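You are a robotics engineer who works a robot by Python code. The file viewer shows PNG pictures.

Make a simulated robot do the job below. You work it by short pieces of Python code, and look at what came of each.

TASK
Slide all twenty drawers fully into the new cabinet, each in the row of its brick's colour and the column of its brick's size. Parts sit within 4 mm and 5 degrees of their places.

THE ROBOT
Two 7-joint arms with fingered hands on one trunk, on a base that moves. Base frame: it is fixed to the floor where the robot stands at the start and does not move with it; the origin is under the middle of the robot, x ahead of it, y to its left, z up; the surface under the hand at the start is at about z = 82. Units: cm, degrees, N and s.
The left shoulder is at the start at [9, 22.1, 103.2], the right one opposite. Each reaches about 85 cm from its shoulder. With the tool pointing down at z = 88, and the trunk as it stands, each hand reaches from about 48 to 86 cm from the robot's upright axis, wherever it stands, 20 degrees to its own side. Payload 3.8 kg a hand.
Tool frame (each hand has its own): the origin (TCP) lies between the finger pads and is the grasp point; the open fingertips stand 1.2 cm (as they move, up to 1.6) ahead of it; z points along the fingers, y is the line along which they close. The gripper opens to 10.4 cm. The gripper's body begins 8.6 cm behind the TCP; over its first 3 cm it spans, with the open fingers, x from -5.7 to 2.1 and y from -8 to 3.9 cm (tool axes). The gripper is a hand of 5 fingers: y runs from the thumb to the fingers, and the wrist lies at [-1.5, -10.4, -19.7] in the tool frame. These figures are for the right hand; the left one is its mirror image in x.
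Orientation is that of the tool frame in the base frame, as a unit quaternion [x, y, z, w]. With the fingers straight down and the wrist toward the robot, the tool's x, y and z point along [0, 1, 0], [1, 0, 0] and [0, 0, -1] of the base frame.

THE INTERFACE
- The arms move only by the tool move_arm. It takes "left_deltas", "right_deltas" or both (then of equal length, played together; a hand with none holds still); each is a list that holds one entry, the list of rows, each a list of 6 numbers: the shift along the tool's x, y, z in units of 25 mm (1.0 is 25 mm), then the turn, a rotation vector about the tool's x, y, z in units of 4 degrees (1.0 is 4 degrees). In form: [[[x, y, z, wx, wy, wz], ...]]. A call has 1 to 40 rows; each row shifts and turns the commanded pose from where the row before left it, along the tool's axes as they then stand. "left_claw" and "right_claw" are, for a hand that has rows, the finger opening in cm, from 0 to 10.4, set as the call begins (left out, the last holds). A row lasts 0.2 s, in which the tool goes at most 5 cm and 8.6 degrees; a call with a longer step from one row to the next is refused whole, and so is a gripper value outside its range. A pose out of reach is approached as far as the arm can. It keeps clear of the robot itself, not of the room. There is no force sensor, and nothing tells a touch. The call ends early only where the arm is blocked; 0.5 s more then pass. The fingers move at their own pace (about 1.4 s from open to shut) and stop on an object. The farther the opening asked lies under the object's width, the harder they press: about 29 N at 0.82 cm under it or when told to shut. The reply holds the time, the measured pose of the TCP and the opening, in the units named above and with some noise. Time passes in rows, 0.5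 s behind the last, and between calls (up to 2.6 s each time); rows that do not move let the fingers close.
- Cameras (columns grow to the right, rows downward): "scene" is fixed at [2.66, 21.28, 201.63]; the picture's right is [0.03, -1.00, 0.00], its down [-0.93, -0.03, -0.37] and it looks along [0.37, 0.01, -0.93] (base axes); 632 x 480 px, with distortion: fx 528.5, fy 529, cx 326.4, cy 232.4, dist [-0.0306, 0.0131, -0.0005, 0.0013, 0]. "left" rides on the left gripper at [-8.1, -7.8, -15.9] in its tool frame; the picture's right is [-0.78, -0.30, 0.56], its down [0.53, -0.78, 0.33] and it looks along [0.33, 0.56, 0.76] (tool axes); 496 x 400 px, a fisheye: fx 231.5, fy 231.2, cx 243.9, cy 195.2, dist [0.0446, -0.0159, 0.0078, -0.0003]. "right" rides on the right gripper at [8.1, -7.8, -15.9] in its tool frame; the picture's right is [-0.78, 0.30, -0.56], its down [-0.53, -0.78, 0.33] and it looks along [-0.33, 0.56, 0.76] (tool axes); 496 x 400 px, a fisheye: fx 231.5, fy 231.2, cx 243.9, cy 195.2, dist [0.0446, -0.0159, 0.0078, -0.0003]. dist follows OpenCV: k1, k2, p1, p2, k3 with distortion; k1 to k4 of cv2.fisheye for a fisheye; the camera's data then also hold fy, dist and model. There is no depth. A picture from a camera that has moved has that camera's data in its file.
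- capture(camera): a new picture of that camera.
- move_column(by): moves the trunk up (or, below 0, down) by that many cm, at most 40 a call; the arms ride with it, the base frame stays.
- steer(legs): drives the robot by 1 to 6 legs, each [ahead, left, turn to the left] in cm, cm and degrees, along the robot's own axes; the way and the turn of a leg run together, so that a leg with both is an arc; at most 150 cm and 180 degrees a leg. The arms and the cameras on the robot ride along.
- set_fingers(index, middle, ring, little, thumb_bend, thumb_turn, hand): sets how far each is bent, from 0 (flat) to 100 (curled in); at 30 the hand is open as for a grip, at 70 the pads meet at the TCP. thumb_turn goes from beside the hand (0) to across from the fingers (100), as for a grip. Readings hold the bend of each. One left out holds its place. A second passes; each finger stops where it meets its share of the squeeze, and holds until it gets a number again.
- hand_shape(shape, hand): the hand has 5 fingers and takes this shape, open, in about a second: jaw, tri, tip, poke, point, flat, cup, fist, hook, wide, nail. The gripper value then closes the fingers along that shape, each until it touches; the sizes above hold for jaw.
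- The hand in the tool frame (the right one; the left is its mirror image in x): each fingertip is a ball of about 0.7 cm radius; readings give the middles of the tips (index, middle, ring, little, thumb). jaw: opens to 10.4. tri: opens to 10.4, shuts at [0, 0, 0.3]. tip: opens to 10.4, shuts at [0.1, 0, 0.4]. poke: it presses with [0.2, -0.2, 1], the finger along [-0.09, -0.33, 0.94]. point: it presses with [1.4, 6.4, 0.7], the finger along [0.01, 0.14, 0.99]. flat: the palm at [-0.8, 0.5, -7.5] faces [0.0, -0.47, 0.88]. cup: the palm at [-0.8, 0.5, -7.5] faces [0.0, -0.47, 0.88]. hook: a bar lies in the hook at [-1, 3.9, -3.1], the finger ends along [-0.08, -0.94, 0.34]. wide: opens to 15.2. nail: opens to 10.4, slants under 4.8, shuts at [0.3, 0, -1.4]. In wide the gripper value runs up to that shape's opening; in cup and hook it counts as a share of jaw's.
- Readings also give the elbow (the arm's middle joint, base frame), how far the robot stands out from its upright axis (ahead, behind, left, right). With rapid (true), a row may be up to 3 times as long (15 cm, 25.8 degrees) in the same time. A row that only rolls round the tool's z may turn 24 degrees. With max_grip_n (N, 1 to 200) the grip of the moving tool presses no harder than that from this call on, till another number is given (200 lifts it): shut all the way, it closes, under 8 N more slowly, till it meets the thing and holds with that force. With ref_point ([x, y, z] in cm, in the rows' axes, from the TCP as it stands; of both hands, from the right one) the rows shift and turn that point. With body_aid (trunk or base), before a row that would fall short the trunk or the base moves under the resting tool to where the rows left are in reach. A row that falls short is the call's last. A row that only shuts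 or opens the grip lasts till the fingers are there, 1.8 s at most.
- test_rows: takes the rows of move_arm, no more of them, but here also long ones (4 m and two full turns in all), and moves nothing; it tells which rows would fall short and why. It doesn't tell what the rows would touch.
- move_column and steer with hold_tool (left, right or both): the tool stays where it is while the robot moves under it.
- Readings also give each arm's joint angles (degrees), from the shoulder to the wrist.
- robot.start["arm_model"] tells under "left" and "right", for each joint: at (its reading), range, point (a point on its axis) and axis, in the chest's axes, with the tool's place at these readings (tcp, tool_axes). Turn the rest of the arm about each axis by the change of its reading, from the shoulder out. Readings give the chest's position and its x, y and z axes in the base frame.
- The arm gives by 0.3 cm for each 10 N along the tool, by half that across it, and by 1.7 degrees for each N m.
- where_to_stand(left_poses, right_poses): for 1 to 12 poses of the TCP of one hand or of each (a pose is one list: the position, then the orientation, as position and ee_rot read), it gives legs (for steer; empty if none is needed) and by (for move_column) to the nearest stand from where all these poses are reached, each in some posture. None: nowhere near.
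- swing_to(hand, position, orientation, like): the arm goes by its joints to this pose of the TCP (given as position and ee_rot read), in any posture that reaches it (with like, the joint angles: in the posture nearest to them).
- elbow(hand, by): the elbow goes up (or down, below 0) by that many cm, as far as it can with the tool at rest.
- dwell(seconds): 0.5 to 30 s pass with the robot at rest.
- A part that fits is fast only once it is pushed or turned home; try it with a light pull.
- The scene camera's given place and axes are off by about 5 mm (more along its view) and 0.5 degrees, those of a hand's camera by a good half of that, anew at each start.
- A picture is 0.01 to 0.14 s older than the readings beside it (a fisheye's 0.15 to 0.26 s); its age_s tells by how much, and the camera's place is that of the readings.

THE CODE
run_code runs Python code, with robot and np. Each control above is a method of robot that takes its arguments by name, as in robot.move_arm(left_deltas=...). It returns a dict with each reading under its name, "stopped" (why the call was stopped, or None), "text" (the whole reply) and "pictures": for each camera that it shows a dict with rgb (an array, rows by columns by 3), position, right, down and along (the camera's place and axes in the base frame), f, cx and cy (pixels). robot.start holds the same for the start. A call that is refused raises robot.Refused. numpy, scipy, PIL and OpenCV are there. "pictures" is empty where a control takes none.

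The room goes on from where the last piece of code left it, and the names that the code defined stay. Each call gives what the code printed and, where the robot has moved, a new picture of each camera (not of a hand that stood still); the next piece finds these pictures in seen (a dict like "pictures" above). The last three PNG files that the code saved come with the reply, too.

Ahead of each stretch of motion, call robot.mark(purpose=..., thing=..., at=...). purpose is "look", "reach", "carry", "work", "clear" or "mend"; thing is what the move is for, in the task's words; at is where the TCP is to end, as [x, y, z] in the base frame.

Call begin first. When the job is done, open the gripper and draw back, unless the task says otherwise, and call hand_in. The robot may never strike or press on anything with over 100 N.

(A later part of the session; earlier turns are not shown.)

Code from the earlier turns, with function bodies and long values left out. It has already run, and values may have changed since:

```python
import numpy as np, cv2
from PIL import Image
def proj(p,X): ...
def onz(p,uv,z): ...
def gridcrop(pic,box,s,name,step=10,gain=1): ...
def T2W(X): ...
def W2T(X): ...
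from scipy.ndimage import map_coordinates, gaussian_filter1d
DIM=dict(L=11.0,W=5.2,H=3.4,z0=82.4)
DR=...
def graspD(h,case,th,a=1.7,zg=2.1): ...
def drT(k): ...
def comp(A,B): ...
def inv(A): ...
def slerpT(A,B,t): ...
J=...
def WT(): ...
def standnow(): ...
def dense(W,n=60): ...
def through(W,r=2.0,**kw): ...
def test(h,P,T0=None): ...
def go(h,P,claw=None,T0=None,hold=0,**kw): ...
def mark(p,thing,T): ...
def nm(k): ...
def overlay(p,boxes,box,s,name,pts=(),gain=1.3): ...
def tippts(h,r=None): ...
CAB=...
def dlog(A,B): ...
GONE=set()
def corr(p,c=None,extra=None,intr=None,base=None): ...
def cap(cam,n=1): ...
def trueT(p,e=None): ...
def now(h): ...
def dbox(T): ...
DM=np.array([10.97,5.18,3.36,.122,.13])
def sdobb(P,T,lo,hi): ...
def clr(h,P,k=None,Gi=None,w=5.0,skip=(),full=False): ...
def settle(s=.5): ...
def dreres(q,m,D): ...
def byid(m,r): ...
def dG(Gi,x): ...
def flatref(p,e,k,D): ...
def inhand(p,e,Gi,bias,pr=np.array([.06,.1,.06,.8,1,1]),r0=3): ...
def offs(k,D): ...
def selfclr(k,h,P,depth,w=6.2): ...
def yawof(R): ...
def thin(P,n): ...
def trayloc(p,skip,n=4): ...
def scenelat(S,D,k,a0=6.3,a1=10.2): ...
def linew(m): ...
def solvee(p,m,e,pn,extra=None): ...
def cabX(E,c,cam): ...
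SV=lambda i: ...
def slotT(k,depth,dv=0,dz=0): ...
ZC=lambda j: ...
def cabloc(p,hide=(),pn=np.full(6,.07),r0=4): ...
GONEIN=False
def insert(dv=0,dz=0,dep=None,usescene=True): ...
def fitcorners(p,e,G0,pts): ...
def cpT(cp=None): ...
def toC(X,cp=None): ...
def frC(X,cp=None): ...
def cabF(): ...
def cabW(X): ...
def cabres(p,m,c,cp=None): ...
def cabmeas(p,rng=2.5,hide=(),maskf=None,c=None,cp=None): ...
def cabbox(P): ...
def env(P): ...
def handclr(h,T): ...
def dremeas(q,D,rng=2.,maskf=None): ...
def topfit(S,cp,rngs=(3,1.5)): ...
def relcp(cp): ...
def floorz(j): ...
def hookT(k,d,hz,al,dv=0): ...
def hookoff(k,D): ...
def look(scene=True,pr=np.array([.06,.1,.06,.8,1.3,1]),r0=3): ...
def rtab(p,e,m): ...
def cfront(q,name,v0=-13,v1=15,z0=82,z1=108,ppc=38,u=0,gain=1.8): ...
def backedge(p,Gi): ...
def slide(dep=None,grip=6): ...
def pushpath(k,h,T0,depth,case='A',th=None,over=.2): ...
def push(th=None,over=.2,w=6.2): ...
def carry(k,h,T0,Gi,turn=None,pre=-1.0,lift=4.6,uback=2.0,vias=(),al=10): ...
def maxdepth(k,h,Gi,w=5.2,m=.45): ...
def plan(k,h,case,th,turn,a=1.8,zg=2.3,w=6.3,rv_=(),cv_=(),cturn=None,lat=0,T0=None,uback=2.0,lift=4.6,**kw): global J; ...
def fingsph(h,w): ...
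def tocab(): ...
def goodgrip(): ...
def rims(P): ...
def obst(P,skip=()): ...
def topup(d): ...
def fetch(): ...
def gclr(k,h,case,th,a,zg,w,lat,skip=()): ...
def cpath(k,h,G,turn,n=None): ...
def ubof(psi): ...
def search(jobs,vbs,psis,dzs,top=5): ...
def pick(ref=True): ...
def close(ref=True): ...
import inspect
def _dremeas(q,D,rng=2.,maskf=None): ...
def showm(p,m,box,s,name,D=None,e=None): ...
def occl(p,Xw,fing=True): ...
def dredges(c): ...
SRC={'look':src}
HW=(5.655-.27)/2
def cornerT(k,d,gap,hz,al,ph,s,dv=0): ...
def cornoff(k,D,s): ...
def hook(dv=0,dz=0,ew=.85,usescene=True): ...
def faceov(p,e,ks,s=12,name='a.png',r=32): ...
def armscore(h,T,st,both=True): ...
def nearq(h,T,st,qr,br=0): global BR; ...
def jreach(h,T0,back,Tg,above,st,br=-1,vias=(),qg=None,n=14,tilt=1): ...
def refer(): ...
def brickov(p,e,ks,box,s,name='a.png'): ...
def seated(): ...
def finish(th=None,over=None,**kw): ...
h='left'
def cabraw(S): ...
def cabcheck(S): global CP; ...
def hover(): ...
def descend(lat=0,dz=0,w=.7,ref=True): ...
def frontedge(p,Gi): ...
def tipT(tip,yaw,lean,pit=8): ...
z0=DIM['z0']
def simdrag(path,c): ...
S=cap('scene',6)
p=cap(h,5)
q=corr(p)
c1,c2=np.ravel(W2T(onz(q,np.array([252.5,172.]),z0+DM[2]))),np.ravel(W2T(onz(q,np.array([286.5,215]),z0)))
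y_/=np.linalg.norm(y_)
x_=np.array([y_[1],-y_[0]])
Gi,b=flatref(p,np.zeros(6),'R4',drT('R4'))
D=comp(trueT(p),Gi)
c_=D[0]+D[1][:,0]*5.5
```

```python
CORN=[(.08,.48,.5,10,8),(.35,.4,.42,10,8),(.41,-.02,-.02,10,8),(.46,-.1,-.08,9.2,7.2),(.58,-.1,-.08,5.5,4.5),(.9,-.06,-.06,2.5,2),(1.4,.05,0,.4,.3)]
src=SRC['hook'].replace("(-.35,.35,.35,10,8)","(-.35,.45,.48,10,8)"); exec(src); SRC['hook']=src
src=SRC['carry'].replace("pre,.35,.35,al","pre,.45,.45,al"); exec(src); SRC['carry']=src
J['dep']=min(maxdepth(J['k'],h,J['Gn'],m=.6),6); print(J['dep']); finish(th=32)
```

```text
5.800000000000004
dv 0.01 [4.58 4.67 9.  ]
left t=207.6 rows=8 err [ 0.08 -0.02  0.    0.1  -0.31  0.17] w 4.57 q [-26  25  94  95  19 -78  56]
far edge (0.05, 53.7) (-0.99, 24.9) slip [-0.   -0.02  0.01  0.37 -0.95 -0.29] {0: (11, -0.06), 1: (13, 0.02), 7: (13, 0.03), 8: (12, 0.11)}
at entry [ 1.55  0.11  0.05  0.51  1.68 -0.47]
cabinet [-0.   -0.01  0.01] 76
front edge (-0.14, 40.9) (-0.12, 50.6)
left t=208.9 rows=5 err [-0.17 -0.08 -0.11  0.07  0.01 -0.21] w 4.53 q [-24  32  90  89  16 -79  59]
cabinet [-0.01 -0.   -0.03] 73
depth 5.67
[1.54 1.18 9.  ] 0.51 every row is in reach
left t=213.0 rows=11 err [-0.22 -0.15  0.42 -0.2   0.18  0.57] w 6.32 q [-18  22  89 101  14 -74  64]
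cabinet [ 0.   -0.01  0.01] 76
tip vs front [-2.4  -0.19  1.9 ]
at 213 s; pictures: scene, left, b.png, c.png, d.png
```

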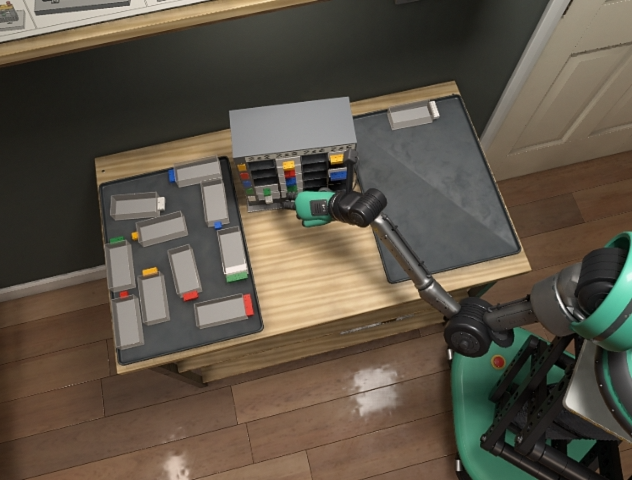

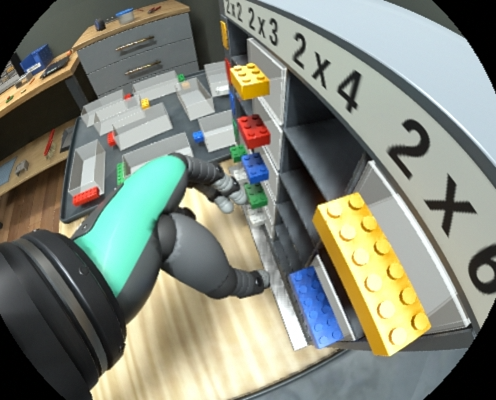

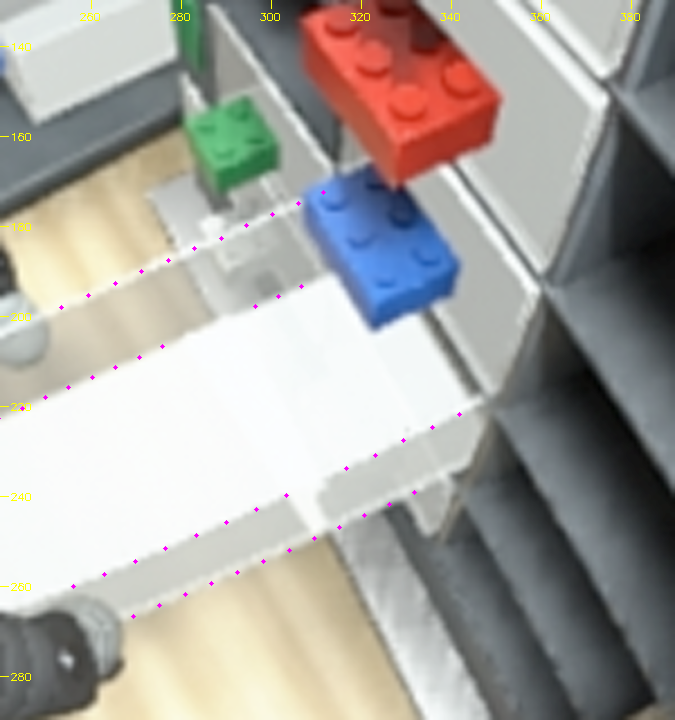

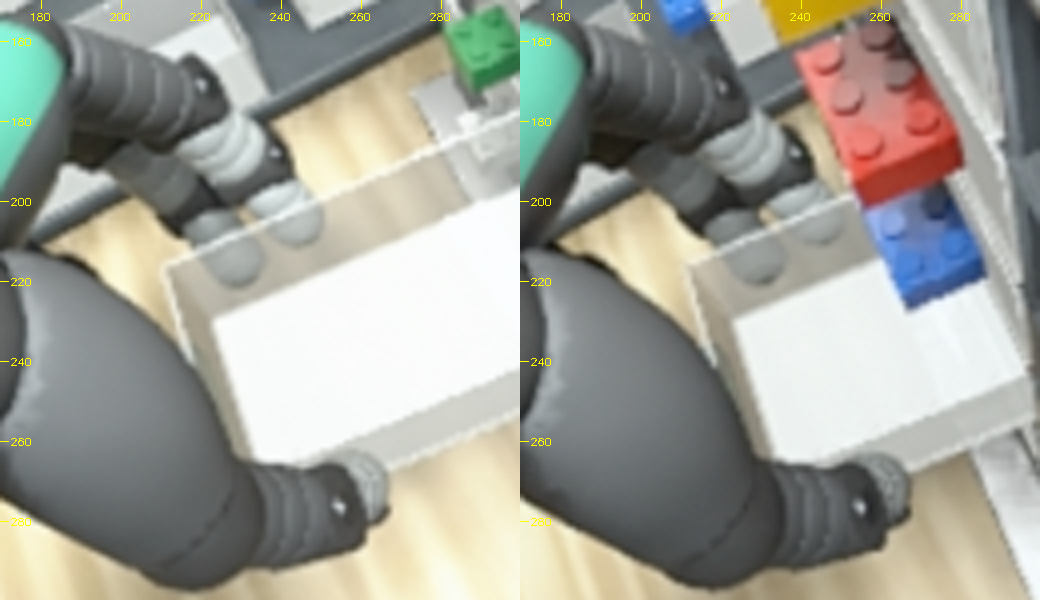

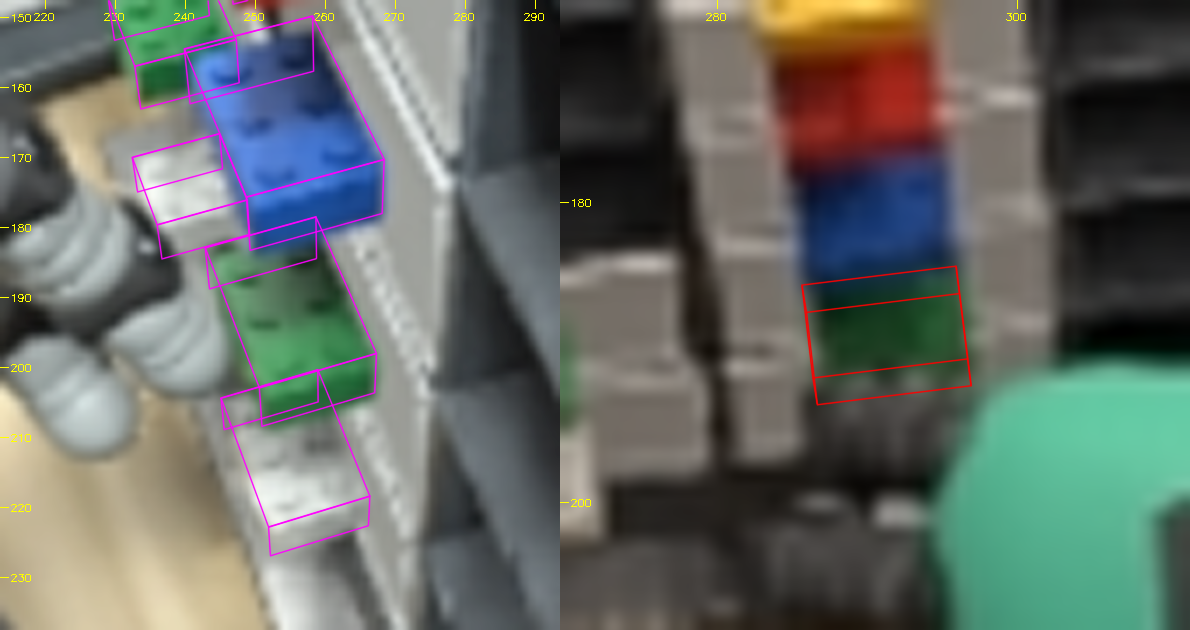

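```python
T0=now(h); T0=(T0[0]+[.3,.1,-.2],T0[1]); st=standnow()
for th,a,zg in ((15,2,2.9),(19,2,2.92)):
    plan('R5','left','B',th,-90,a=a,zg=zg,w=6.6,back=(-4,0,.5),rv_=[(-7,-18,93),(4,-30,92)],cv_=[(5,-33,92),(-8,-24,92)],cturn=90,T0=T0,stop=2.0,above=4.2)
    print(gclr('R5',h,'B',th,a,zg,6.6,0)); print(clr(h,dense(J['C'],2)[2:],'R5',inv(J['G']),full=True).argmin(0))
    I=comp(slotT('R5',J['dep']),J['G'])
    for tp_ in (25,32,38):
        PP=pushpath('R5',h,I,J['dep'],'B',tp_,.2); print(tp_,clr(h,dense(PP,2),'R5',w=6.2),selfclr('R5',h,[I]+PP,J['dep'])[:15].min().round(2),test(h,thin(J['P'],12)+thin(J['C'],16)+[I]+thin(PP,10),T0)[:200])
```

```text
R5 white 2x6 drawer rows 18 16 depth 2.9 | reach clr [3.97 2.25 9.  ] own 0.91 carry clr [5.24 2.76 0.76] end [5.02 2.25 9.  ] push [-1.01  1.43  9.  ]
every row is in reach
idx 0.20 mid 0.64 thumb 2.06 hand 4.36 own 0.63 tipz [2.31 2.75 2.63]
[ 0 24 28]
25 [-0.06  1.4   9.  ] 0.42 every row is in reach
32 [0.04 1.41 9.  ] 0.43 every row is in reach
38 [0.38 1.41 9.  ] 0.43 every row is in reach
R5 white 2x6 drawer rows 18 16 depth 3.2 | reach clr [3.94 2.22 9.  ] own 0.89 carry clr [5.25 2.74 0.76] end [5.03 2.22 9.  ] push [-1.02  1.42  9.  ]
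every row is in reach
idx 0.17 mid 0.72 thumb 2.09 hand 4.28 own 0.63 tipz [2.28 2.84 2.66]
[ 0 24 28]
25 [-0.06  1.4   9.  ] 0.43 every row is in reach
32 [0.04 1.41 9.  ] 0.43 every row is in reach
38 [0.38 1.41 9.  ] 0.43 every row is in reach
at 213 s; pictures: scene
```

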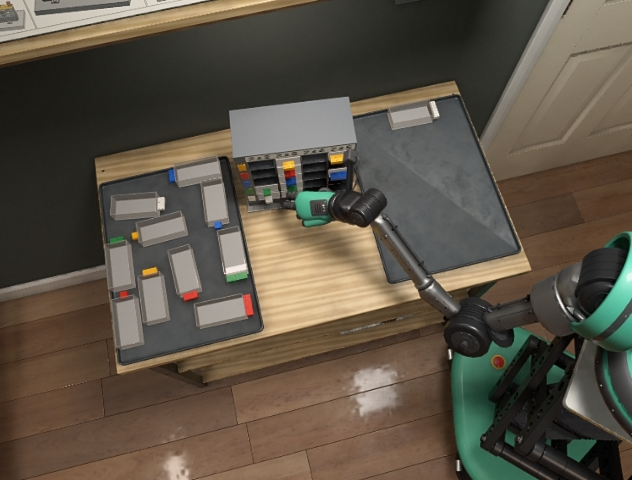

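```python
def pushpath(k,h,T0,depth,case='A',th=None,over=.2):
    tp=tippts(h); tip=tp[0 if case=='A' else 1]
    S=hookT(k,DM[0],0,0); R0=T0[1]; R1=R0 if th is None else S[1]@graspD(h,case,th)[1]
    at=lambda a,y,z,R:(S[0]+S[1]@[a,y,z]-R@tip,R)
    c=S[1].T@(T0[0]+R0@tip-S[0]); af=depth-DM[0]; zb=1.6; sag=lambda d:.2*(12.57-d)/d*(d<6.3); z1=zb-sag(depth)
    W=[T0,at(af-2.9,c[1],c[2]*.7+z1*.3,slerpT((c,R0),(c,R1),.8)[1]),at(af-3.15,0,z1,R1),at(af-2.3,0,z1,R1)]+([at(5.5-DM[0]-2.3,0,zb-sag(5.5),R1)] if depth<4.8 else [])+[at(-2.3+over,0,zb,R1)]
    return through(W,r=.7,v=2.2,vend=.18)
plan('R5','left','B',17,-90,a=1.45,zg=2.92,w=6.6,back=(-4,0,.5),rv_=[(-7,-18,93),(4,-30,92)],cv_=[(5,-33,92),(-8,-24,92)],cturn=90,T0=T0,stop=2.0,above=4.2)
print(gclr('R5',h,'B',17,1.45,2.92,6.6,0)); I=comp(slotT('R5',J['dep']),J['G'])
for tp_ in (42,46,50):
    PP=pushpath('R5',h,I,J['dep'],'B',tp_,.2); print(tp_,len(PP),clr(h,dense(PP,2),'R5',w=6.2),clr(h,PP[-1:],'R5',w=6.2),selfclr('R5',h,[I]+PP,J['dep'])[:15].min().round(2),test(h,thin(J['P'],12)+thin(J['C'],16)+[I]+thin(PP,10),T0)[:200])
```

```text
R5 white 2x6 drawer rows 18 16 depth 3.6 | reach clr [3.96 2.24 9.  ] own 0.91 carry clr [5.27 2.67 0.76] end [5.04 2.24 9.  ] push [-0.94  1.43  9.  ]
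every row is in reach
idx 0.19 mid 0.69 thumb 2.09 hand 4.33 own 0.63 tipz [2.31 2.81 2.65]
42 12 [0.75 1.42 9.  ] [0.75 1.42 9.  ] 0.43 every row is in reach
46 12 [1.1  1.42 9.  ] [1.1  1.42 9.  ] 0.43 every row is in reach
50 13 [1.17 1.42 9.  ] [1.48 1.42 9.  ] 0.43 every row is in reach
at 213 s; pictures: scene
```

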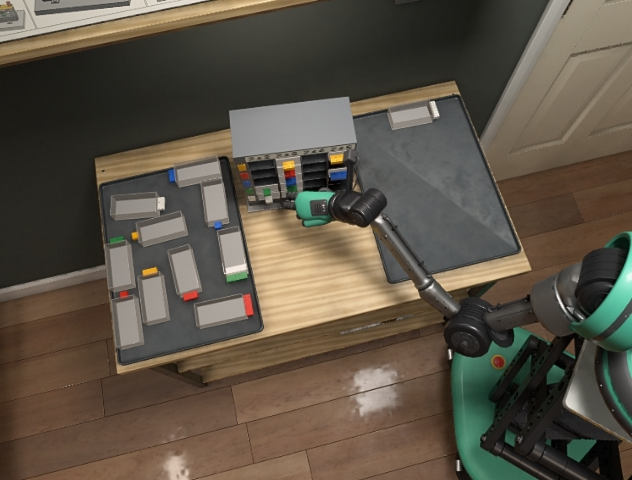

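```python
hover()
```

```text
left t=217.1 rows=18 err [-0.43 -0.42  0.31 -0.11  0.02 -0.67] w 6.71 q [ -4  68  15  86  34 -69  33]
own drawer vs map [ 0.02  0.07  0.   -0.    0.   -1.55] {0: 0.22, 1: 0.5, 2: 0.67, 3: 0.12, 14: -0.88, 15: 0.36, 16: -0.14} others e [0. 0. 0. 0. 0. 0.]
tips [ 0.31 -3.8   4.57  2.09 -3.82  5.15  1.03  4.38  4.94]
at 217 s; pictures: scene, left, a.png
```

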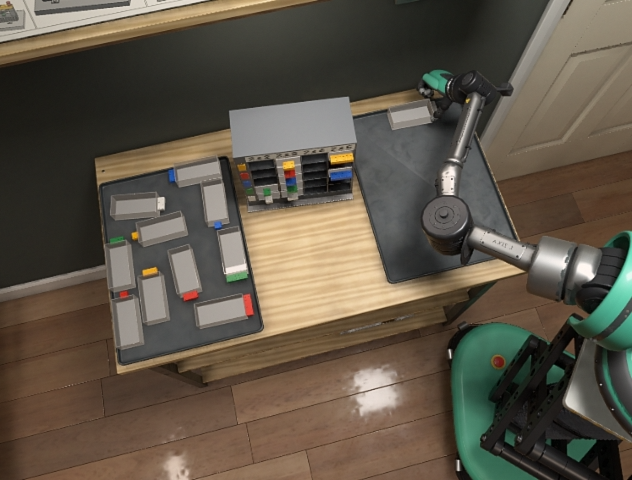

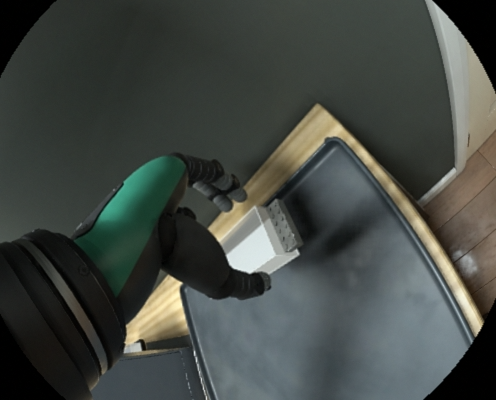

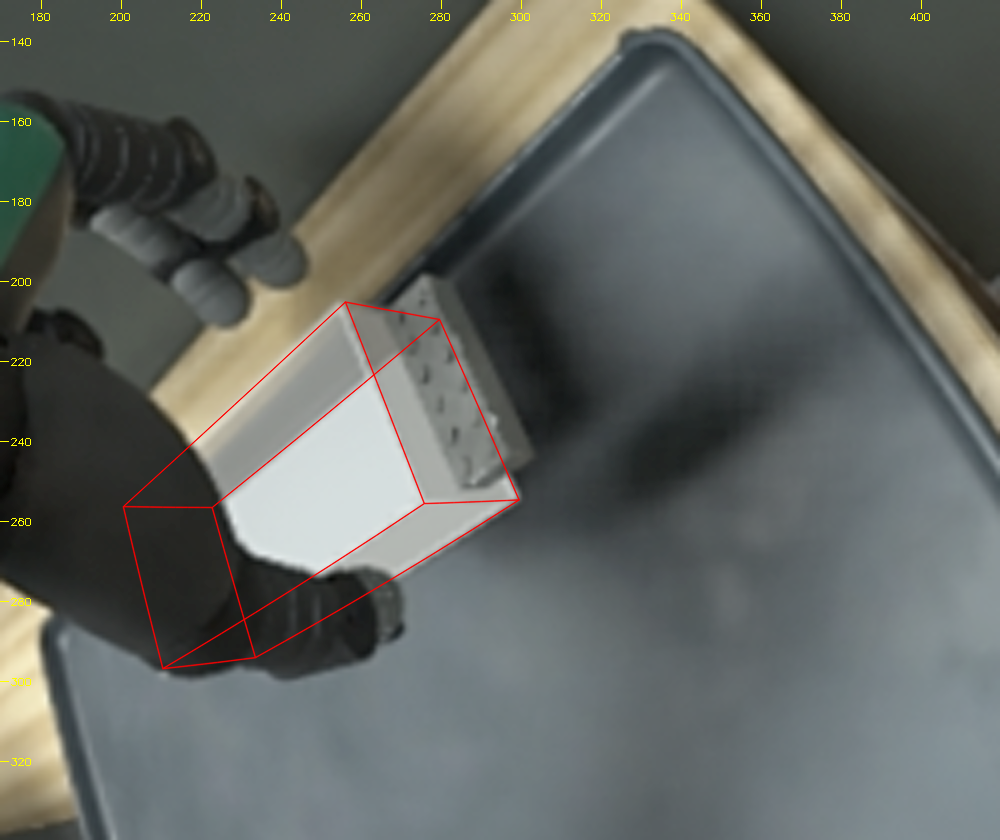

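```python
def _dremeas(q,D,rng=2.,maskf=None):
    Dw=comp(WT(),D); c=Dw[1].T@(q['position']-Dw[0]); P,TG,IN,K,ID=dredges(c); w=lambda X:X@Dw[1].T+Dw[0]
    uv=proj(q,w(P)); tg=proj(q,w(P+TG*.1))-uv; ln=np.linalg.norm(tg,axis=1,keepdims=True); tg/=ln; n=np.c_[-tg[:,1],tg[:,0]]; n*=np.sign(np.sum(n*(proj(q,w(P+IN*.1))-uv),1))[:,None]
    ok=~occl(q,w(P),c[0]>-3); PT=W2T(w(P)); cam=W2T(q['position'])
    ok&=~((PT[:,0]>CAB['du']-.15)&(np.abs(PT[:,1])<13)&(GONEIN))
    if maskf: ok&=maskf(uv,PT)
    if D[0][2]<DIM['z0']+.5:
        for o in DR:
            if o not in GONE and o!=J['k'] and np.linalg.norm(drT(o)[0]-D[0])<22:
                hid=np.min([sdobb(cam+(PT-cam)*s_,drT(o),[0,-2.6,0],[11,2.6,3.4]) for s_ in np.linspace(.1,.97,40)],0); ok&=hid>.12
    ss=np.arange(-rng-1,rng+1.01,.125); im=q['rgb'][...,2].astype(np.float32); im2=q['rgb'].min(2).astype(np.float32); out=[]
    for a in np.where(ok)[0]:
        Q=(uv[a]+ss[:,None,None]*n[a]+(np.linspace(-1,1,7)*ln[a,0]*(2.5 if K[a]<2 else 1))[None,:,None]*tg[a]).astype(np.float32)
        pf=cv2.remap(im if K[a]<2 else im2,Q[...,0],Q[...,1],cv2.INTER_CUBIC).mean(1); g=gaussian_filter1d(pf,3,order=1)*8 if K[a] else -gaussian_filter1d(pf,4,order=2)*64
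        if K[a]==2 and DR[J['k']][3]=='white': g=np.abs(g)
        gi=g[8:-8]; b=gi.argmax()
        if b in (0,len(gi)-1) or gi[b]<9: continue
        d=.5*(gi[b-1]-gi[b+1])/(gi[b-1]-2*gi[b]+gi[b+1]); out.append([a,*(uv[a]+n[a]*(ss[8+b]+d*.125)),*n[a]])
    out=np.array(out).reshape(-1,5); i=out[:,0].astype(int); return dict(P=P[i],ID=ID[i],uv=out[:,1:3],n=out[:,3:5])
descend(w=.5)
p=J['ref']; D=comp(trueT(p,J['eref']),J['Gi']); m=dremeas(corr(p,extra=J['eref']),D,1.5); showm(p,m,(200,165,320,290),7,'b.png',D,J['eref'])
```

```text
left t=218.1 rows=3 err [ 0.18  0.12  0.03 -0.15 -0.06  0.11] w 6.71 q [ -2  67  12  82  33 -66  32]
tips [ 0.83 -4.2   2.28  2.61 -4.24  2.87  1.65  3.97  2.64]
width 4.61 [[-0.87, 3.0, 0.35], [0.84, 2.87, 0.38]] [0.01, -3.22, 0.28]
e [0. 0. 0. 0. 0. 0.] [] moved [ 0.14 -0.01 -0.    0.   -0.   -0.06] vs plan [ 0.01  0.11 -0.04  0.08 -0.15  0.59] {0: 0.04, 1: 0.49, 3: 0.98, 14: -0.61, 15: 0.44, 16: -0.15, 20: -0.18, 21: 0.24} tips y [-3.06 -2.95  3.15]
at 219 s; pictures: scene, left, a.png, b.png
```

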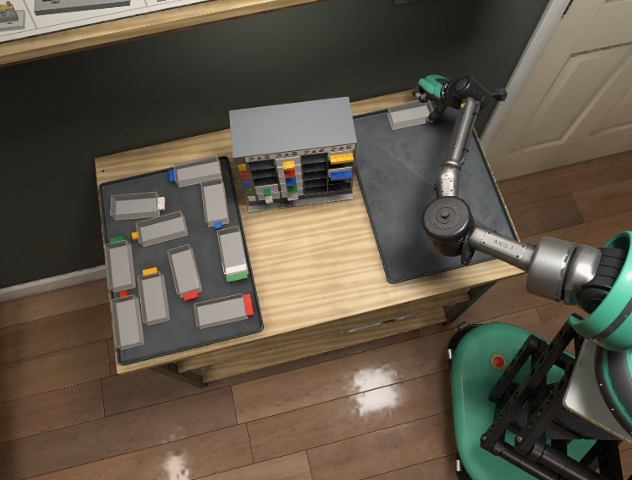

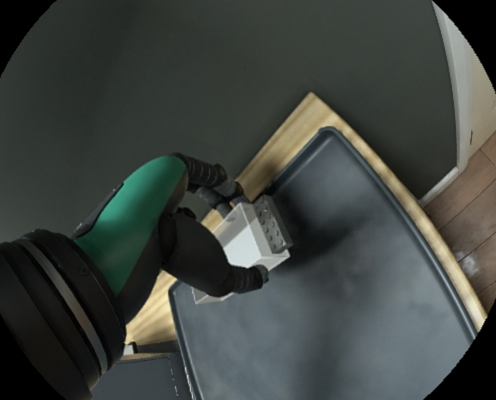

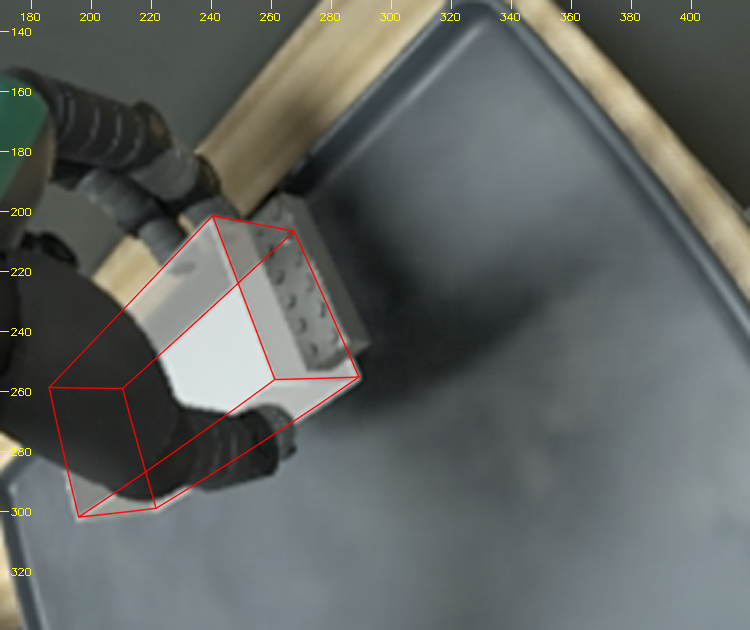

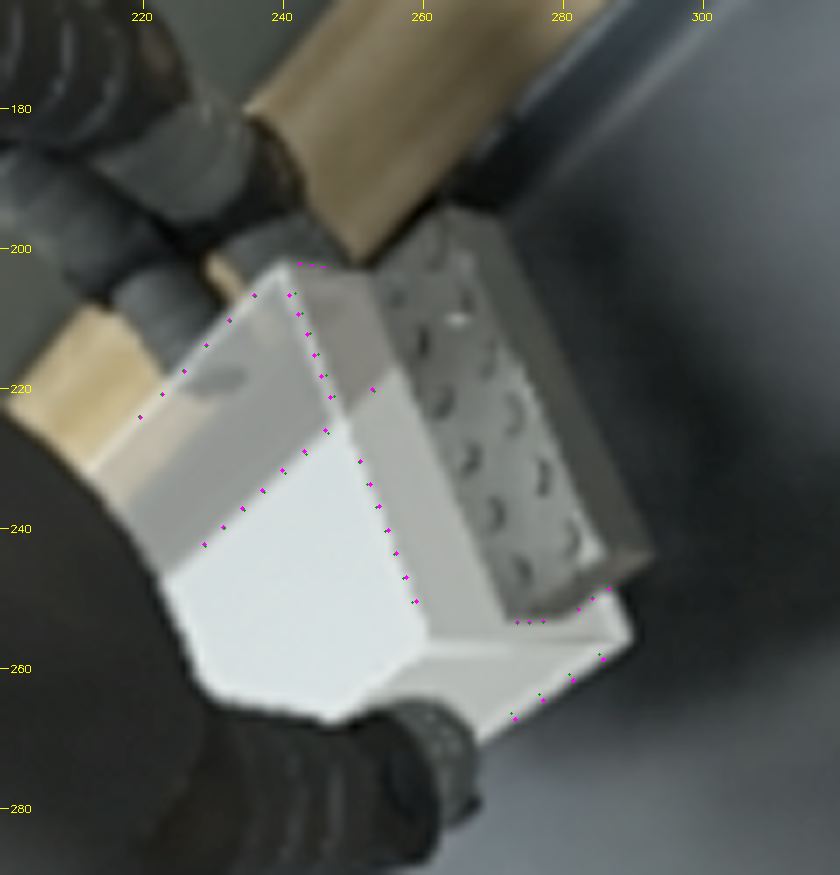

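```python
_dredgesC=dredges
def dredges(c):
    o=_dredgesC(c)
    if c[0]>-3: return o
    L,W,H,t,tf=DM; X,Y,Z=np.eye(3); sg=np.sign(c[1]); ex=[]
    for z in np.arange(.4,3.1,.4): ex.append(([L,sg*W/2,z],Z,-X,1,18))
    for y in (1.3,1.6,1.9,2.2): ex.append(([L,sg*y,H],Y,-X,1,19))
    E=[np.array(a,float) for a in zip(*ex)]; o=[np.concatenate([a,b]) for a,b in zip(o,E)]; o[4]=o[4].astype(int); return o
_occl0=occl
def occl(p,Xw,fing=True):
    m=_occl0(p,Xw,fing)
    if not fing and p['cam']!='scene':
        uv=proj(p,Xw); x=uv[:,0] if p['cam']=='left' else 487-uv[:,0]
        m&=~((uv[:,1]>np.interp(x,[185,195,205,218,235],[286,292.5,297.5,300,298]))&(x>185)&(x<235))
    return m
BIASB={0:-.05,1:.45,2:.9,3:.4,11:.3,14:-.3,15:.45,16:.05,17:.2,18:.2,19:.2,20:.3,21:.3}
def refB(pr=np.array([.3,.3,.15,.35,.35,1.5])):
    p,e=J['ref'],J['eref']; G6,x,info,m=inhand(p,e,J['Gi'],BIASB,pr,3); D=comp(trueT(p,e),G6); print('6-dof',x,info); T=trueT(p,e); print('tips',((p['tips'][[0,1,4]]@T[1].T+T[0]-D[0])@D[1]).round(2).ravel())
    box=(180,180,310,315) if J['h']=='left' else (178,180,308,315); showm(p,m,box,7,'b.png',D,e); return G6,{i:BIASB[i]+v[1] for i,v in info.items() if v[0]>1}
G6,b6=refB(); print(b6,(G6[0]+G6[1]@[10.97,0,0]-J['Gi'][0]-J['Gi'][1]@[10.97,0,0])@G6[1])
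```

```text
6-dof [-0.03  0.04  0.08 -0.02 -0.55  0.75] {0: (6, -0.13), 1: (7, 0.08), 3: (4, 0.49), 14: (6, 0.03), 15: (7, 0.04), 16: (3, -0.06), 18: (3, -0.21), 19: (4, 0.29), 20: (3, -0.37), 21: (3, 0.05)}
tips [ 0.66 -3.09  2.31  2.31 -3.    2.76  1.63  3.11  2.62]
{0: -0.18, 1: 0.53, 3: 0.89, 14: -0.27, 15: 0.49, 16: -0.009999999999999995, 18: -0.009999999999999981, 19: 0.49, 20: -0.07, 21: 0.35} [-0.    0.16  0.17]
at 219 s; pictures: b.png
```

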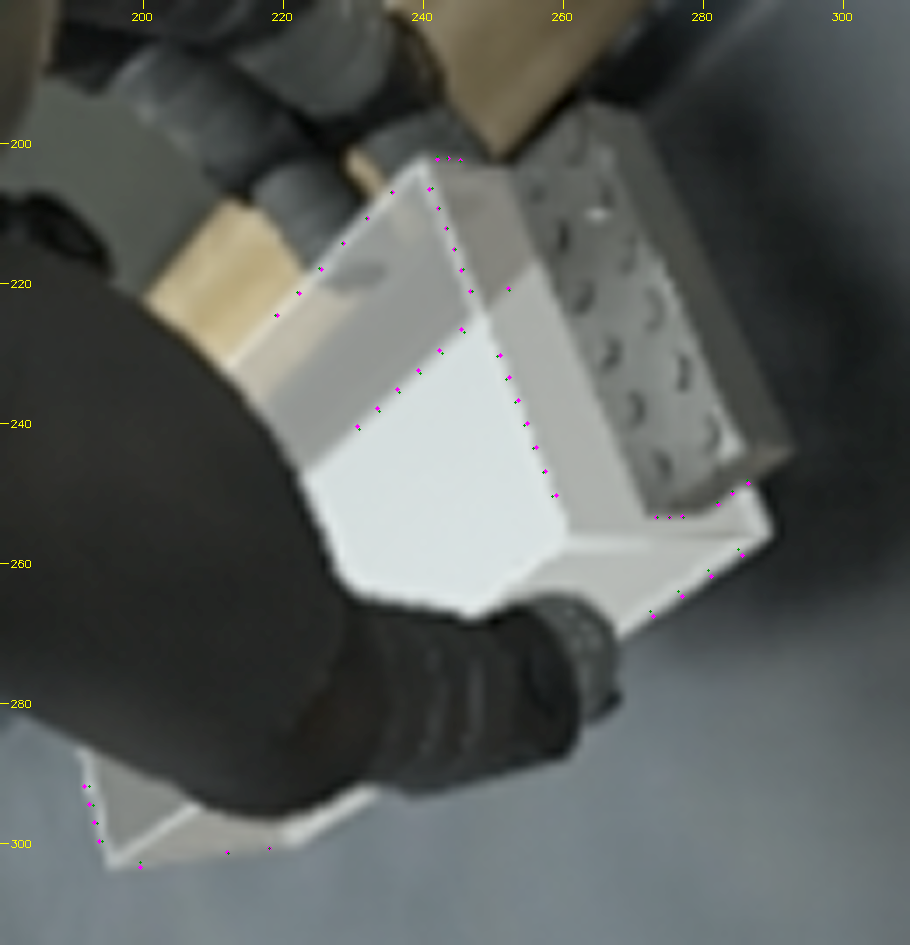

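```python
def setref(Gi):
    p,e=J['ref'],J['eref']; q=corr(p,extra=e); D=comp(trueT(p,e),Gi); m=dremeas(q,D,1.6); J['Gi']=Gi; J['bias']={i:v[1] for i,v in byid(m,dreres(q,m,D)).items() if v[0]>1}; print(J['bias'])
setref(slerpT(J['Gi'],G6,.8)); print(goodgrip()); tocab()
```

```text
{0: -0.14, 1: 0.52, 3: 0.91, 14: -0.33, 15: 0.46, 16: -0.03, 18: 0.23, 19: 0.71, 20: -0.09, 21: 0.33}
True
[5.21 2.62 0.76] every row is in reach
left t=223.1 rows=16 err [ 0.09 -0.01 -0.25 -0.25  0.37  0.15] w 4.44 q [ -49   27   86   77  102  -94 -127]
cabinet [-0.   -0.    0.01] 75
e [ 0.01 -0.04  0.03  0.11  0.03  0.02] n 14 rms 0.2 slip [-0.04 -0.01 -0.03 -0.13 -0.37  0.74] {0: (6, 0.16), 1: (8, -0.01), 3: (5, -0.35), 14: (6, 0.18), 15: (7, -0.02), 16: (3, -0.43), 18: (7, 0.1), 19: (4, -0.06), 20: (2, -0.01), 21: (3, 0.11)}
corner: vision [-0.81  0.63 -0.01 -0.28  9.87  8.89] kinem [-0.79  0.58  0.11 -0.29  9.92  8.87] scene [-0.03, 0.06, 23.0]
at 224 s; pictures: scene, left, a.png
```

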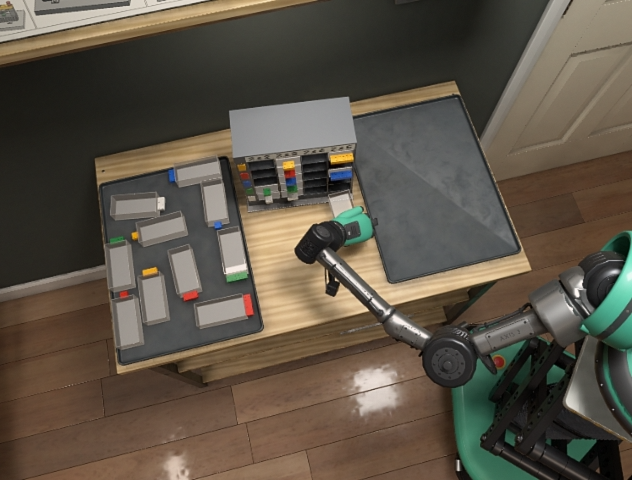

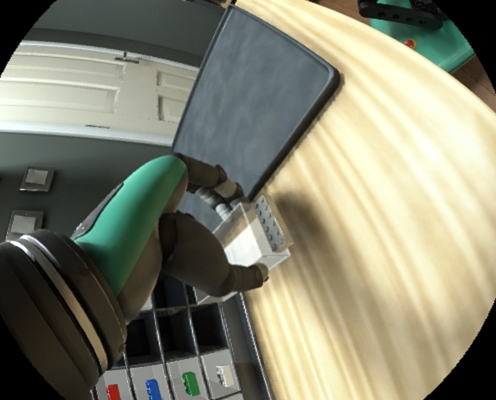

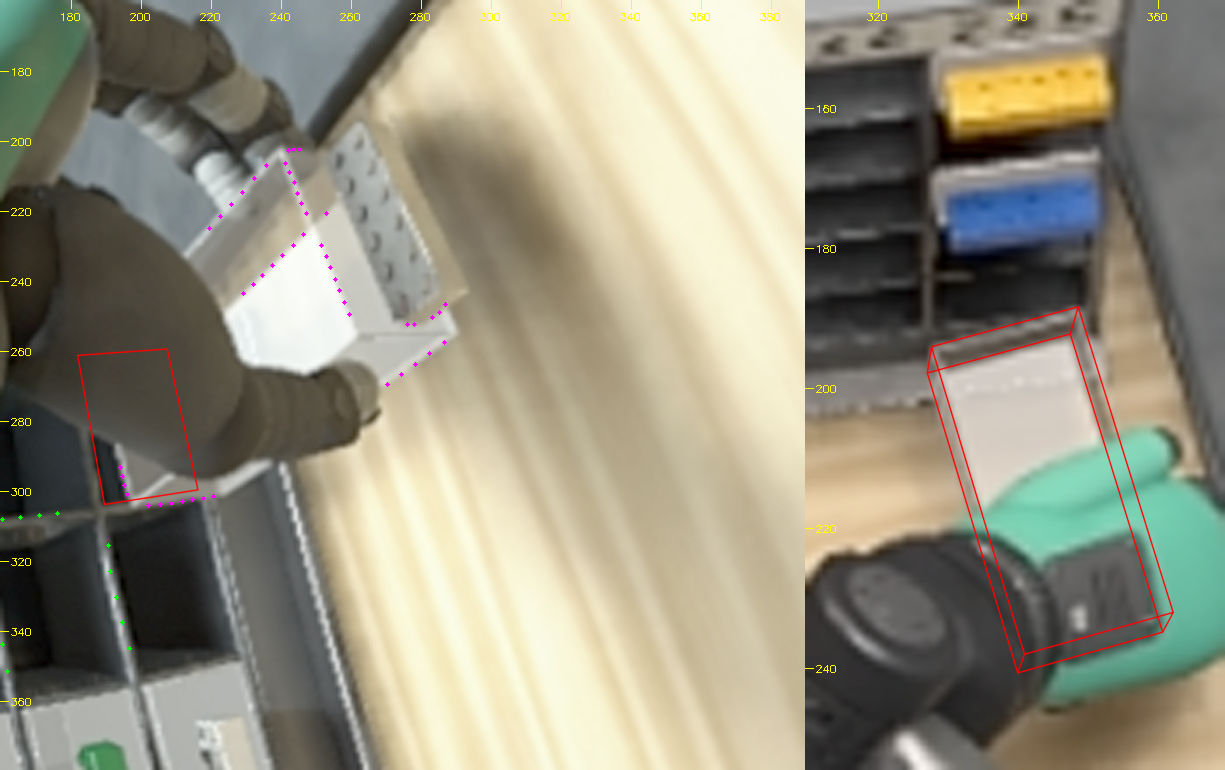

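```python
J['dep']=min(maxdepth(J['k'],h,J['Gn'],m=.45),6); print(J['dep']); finish(th=46)
```

```text
3.600000000000002
dv 0.01 [2.75 1.95 9.  ]
left t=225.6 rows=8 err [-0.12  0.04  0.34 -0.05 -0.36  0.12] w 4.48 q [ -53   43   84   62  102 -103 -129]
far edge False False slip [ 0.02  0.06 -0.05  0.3  -0.74 -0.04] {0: (6, -0.17), 1: (7, -0.01), 3: (4, -0.46), 21: (1, -0.73)}
at entry [1.3  0.13 0.37 0.3  1.46 0.4 ]
cabinet [-0.   -0.    0.02] 75
front edge 0 0
NOT ENTERED AS EXPECTED
at 226 s; pictures: scene, left, b.png
```

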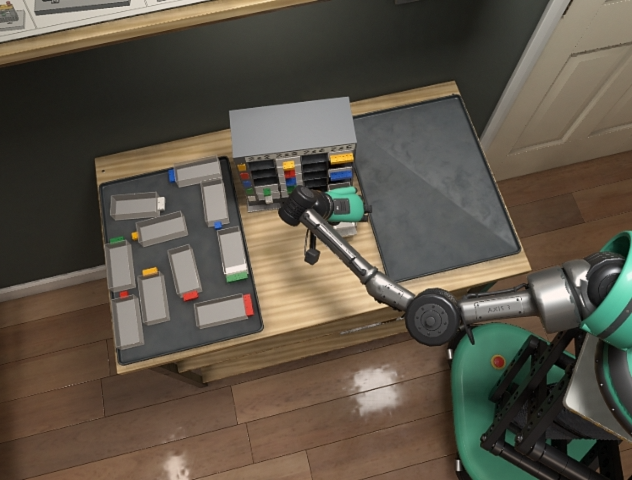

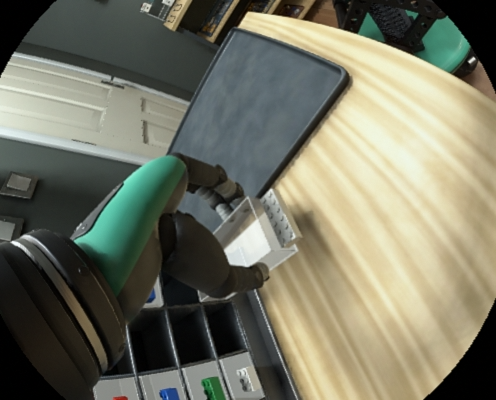

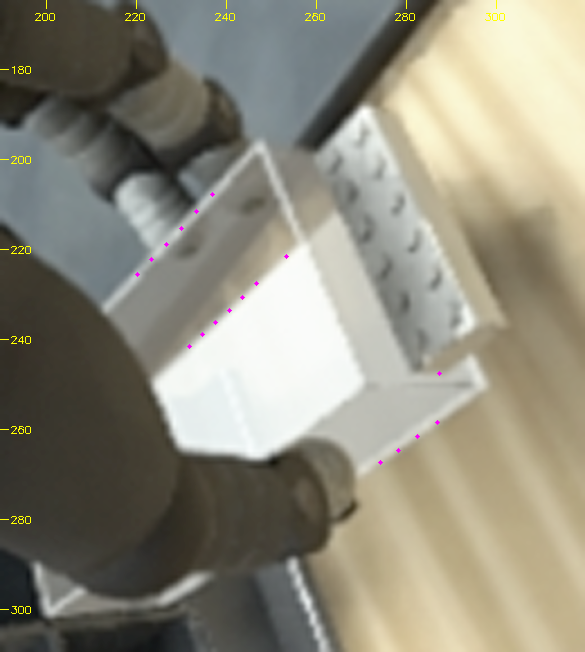

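```python
k=J['k']; p=cap(h,6); S=cap('scene',6); D=comp(trueT(p),J['G1']); e,m,C=cabloc(p,[dbox(D)]); print(e,len(m['E']))
G2,x,info,mm=inhand(p,e,dG(J['Gn'],np.array([-.85,0,0,0,0,0])),J['bias'],np.array([.4,.1,.1,1,2,2]),4); D=comp(trueT(p,e),G2)
print(x,info); print('vision',hookoff(k,D),'kinem',hookoff(k,comp(trueT(p),G2))); print(scenelat(S,D,k,8,10.4))
im=gridcrop(p,(150,255,270,375),8,None,gain=1.8); q=corr(p,extra=e); box=(150,255)
for j in range(2):
    for i in (2,3):
        y0=SV(i)+CAB['dv']+.31; B=np.array([[0,y0-HW,floorz(j)],[0,y0+HW,floorz(j)],[0,y0+HW,floorz(j)+3.58],[0,y0-HW,floorz(j)+3.58],[0,y0-HW,floorz(j)]])@cabF()[1].T+cabF()[0]
        cv2.polylines(im,[np.round(((proj(q,T2W(B))-box+.5)*8-.5)*16).astype(np.int32)],False,(255,0,0),1,cv2.LINE_AA,4)
cv2.polylines(im,[np.round(((proj(q,T2W(dbox(D)[[1,2,6,5,1]]))-box+.5)*8-.5)*16).astype(np.int32)],False,(0,255,255),1,cv2.LINE_AA,4)
Image.fromarray(im).save('a.png'); gridcrop(p,(150,255,270,375),8,'b.png',gain=1.8)
c=proj(corr(S),T2W(D[0]+D[1]@[10,0,2]))[0].astype(int); overlay(S,[dbox(D)],(c[0]-30,c[1]-25,c[0]+25,c[1]+25),12,'c.png',gain=1.6)
```

```text
[-0.04 -0.04  0.01  0.1  -0.07  0.05] 3
[-0.04  0.03 -0.09  0.7  -1.   -0.47] {0: (8, -0.03), 1: (9, -0.01), 3: (6, -0.46), 14: (6, 0.03), 15: (7, 0.01), 20: (3, 0.03), 21: (2, -0.14)}
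vision [ 0.35 -0.06  0.33  0.7   1.71 -0.08] kinem [ 0.44  0.    0.44  0.7   1.76 -0.05]
None
at 226 s; pictures: a.png, b.png, c.png
```

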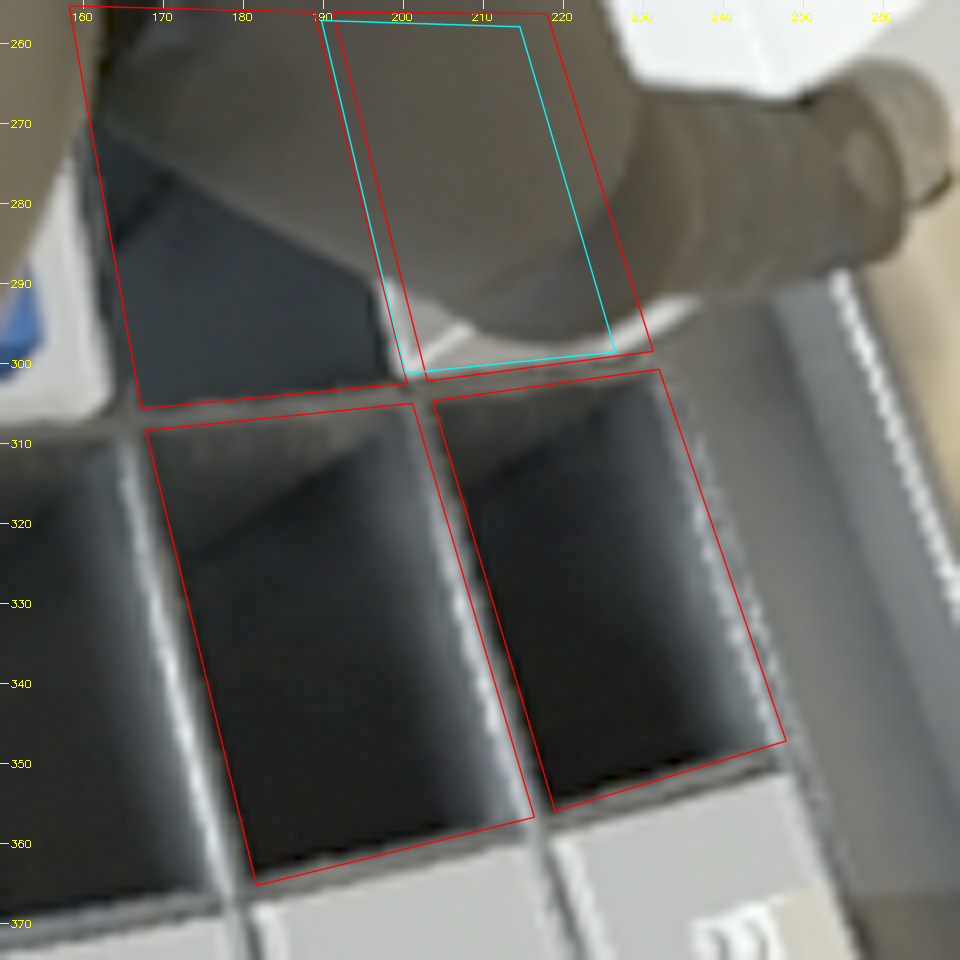

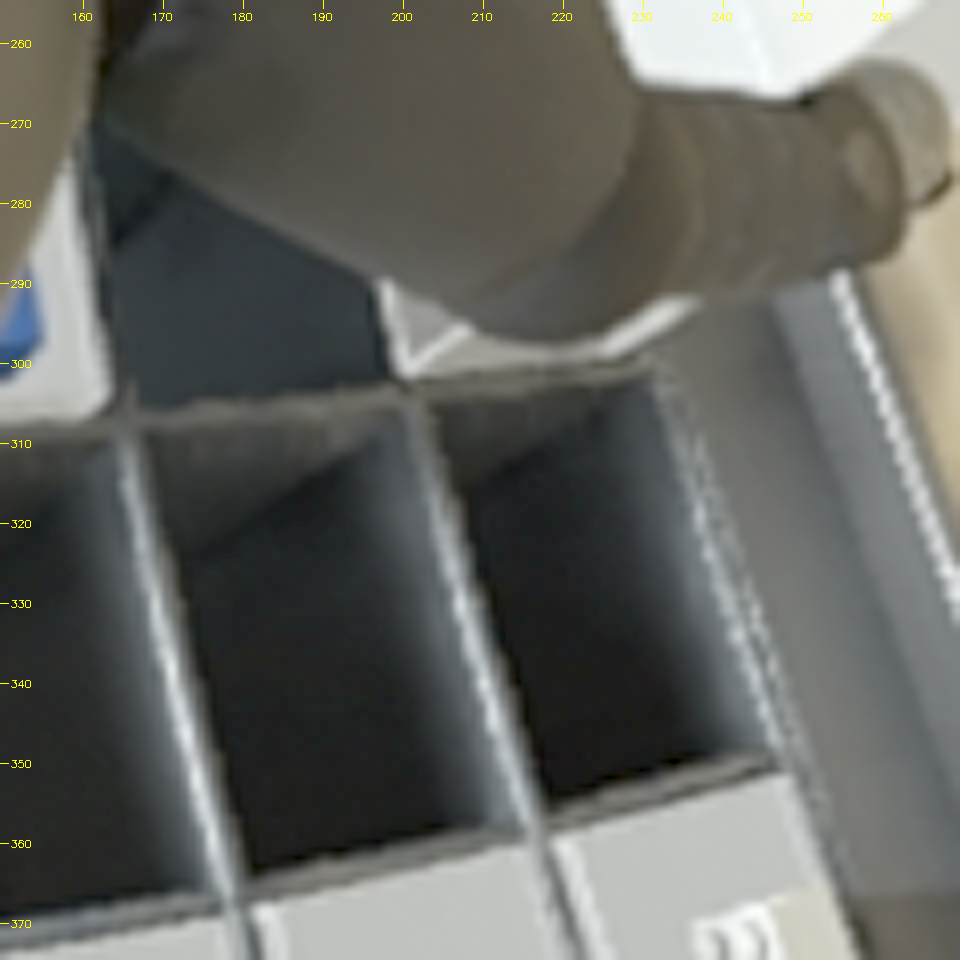

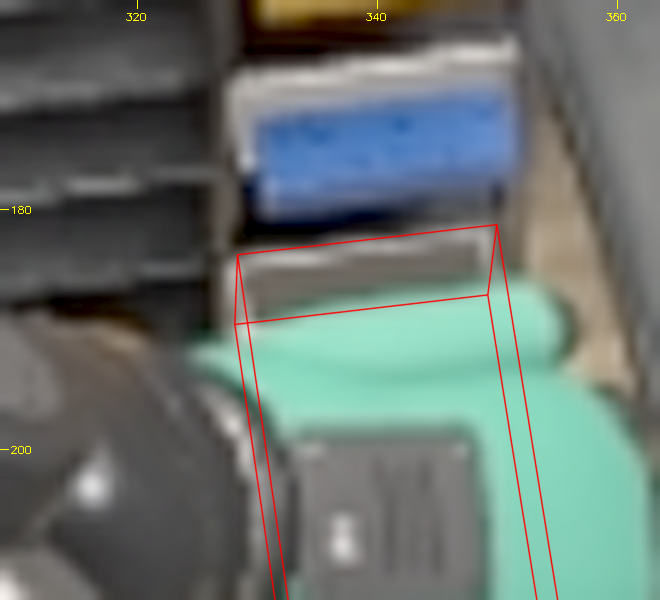

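```python
src=inspect.getsource(go).replace("def go(h,P,claw=None,T0=None,hold=0,**kw):\n","def go(h,P,claw=None,T0=None,hold=0,**kw):\n    global ERR\n").replace("T=now(h); print(","T=now(h); ERR=T[0]-P[-1][0]+(T0[0]-Ts[0])*-1*0; print(").replace("ERR=T[0]-P[-1][0]+(T0[0]-Ts[0])*-1*0","ERR=T[0]-P[-1][0]"); exec(src); SRC['go']=src
CORN=[(.08,.48,.5,10,8),(.35,.4,.4,10,8),(.41,-.06,-.1,10,8),(.46,-.15,-.18,9.2,7.2),(.58,-.15,-.18,5.5,4.5),(.9,-.1,-.14,2.5,2),(1.4,.03,-.05,.4,.3)]
src=SRC['hook'].replace("+CORN\n","+CORN; hy=np.clip(.12-.4*ERR[2],-.03,.25); seq=[(d,g,z-hy*min(1,i/3),al,ph) for i,(d,g,z,al,ph) in enumerate(seq)]\n"); exec(src); SRC['hook']=src
G3=dG(G2,np.array([-.22,.1,.16,0,0,0])); J['eu']=e*.85; T0=trueT(p,J['eu']); print(hookoff(k,comp(T0,G3))); u=cabF()[1][:,0]
T0=(T0[0]+u*.1,T0[1]); P=[(T0[0]-u*.5,T0[1])]; T2=comp(cornerT(k,-.7,.45,.45,10,8,-1),inv(G3)); P+=[slerpT(P[-1],T2,t) for t in (.4,.8,1)]
for T in P: print(cornoff(k,comp(T,G3),-1))
c=clr(h,P[1:],k,G3); print(c); assert c[:2].min()>.5
q=corr(p,extra=e); D=comp(trueT(p,e),G3); m=dremeas(q,D,1.8); b3={i:v[1] for i,v in byid(m,dreres(q,m,D)).items() if v[0]>1}; print(b3,J['bias'])
mark('mend',nm(k),P[-1]); r=go(h,P,T0=T0); settle(); J['Gn']=G3; J['bias'].update(b3); J['bias'].pop(18,0); J['bias'].pop(19,0); look(pr=np.array([.1,.1,.06,1,2,2]),r0=4)
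```

```text
[ 0.14  0.05  0.5   0.7   1.72 -0.07]
[-0.26  0.15  0.47  0.7   1.72 -0.07]
[-0.4   0.26  0.45  0.56  5.04  3.13]
[-0.58  0.38  0.45  0.24  8.35  6.36]
[-0.7   0.45  0.45  0.   10.    8.  ]
[4.01 2.75 0.36]
{0: -0.53, 1: 0.43, 2: 1.14, 3: 0.02, 14: -1.2, 15: -0.52, 20: 0.43, 21: -0.21} {0: -0.14, 1: 0.52, 3: 0.91, 14: -0.33, 15: 0.46, 16: -0.03, 18: 0.23, 19: 0.71, 20: -0.09, 21: 0.33}
left t=226.8 rows=4 err [ 0.03 -0.09  0.14 -0.01  0.12 -0.04] w 4.4 q [ -49   30   86   75  102  -95 -126]
cabinet [-0.   -0.01  0.01] 76
e [-0.01  0.   -0.   -0.   -0.02  0.01] n 4 rms 0.14 slip [-0.05  0.02 -0.04  0.7  -0.64 -1.48] {0: (8, -0.02), 1: (10, 0.03), 3: (6, -0.04), 14: (2, 0.15), 15: (7, -0.05), 20: (3, -0.02), 21: (2, -0.0)}
corner: vision [-0.66  0.29  0.75  0.95 10.53  6.34] kinem [-0.66  0.31  0.75  0.95 10.53  6.34] scene [-0.09, -0.02, 18.0]
at 227 s; pictures: scene, left, a.png
```

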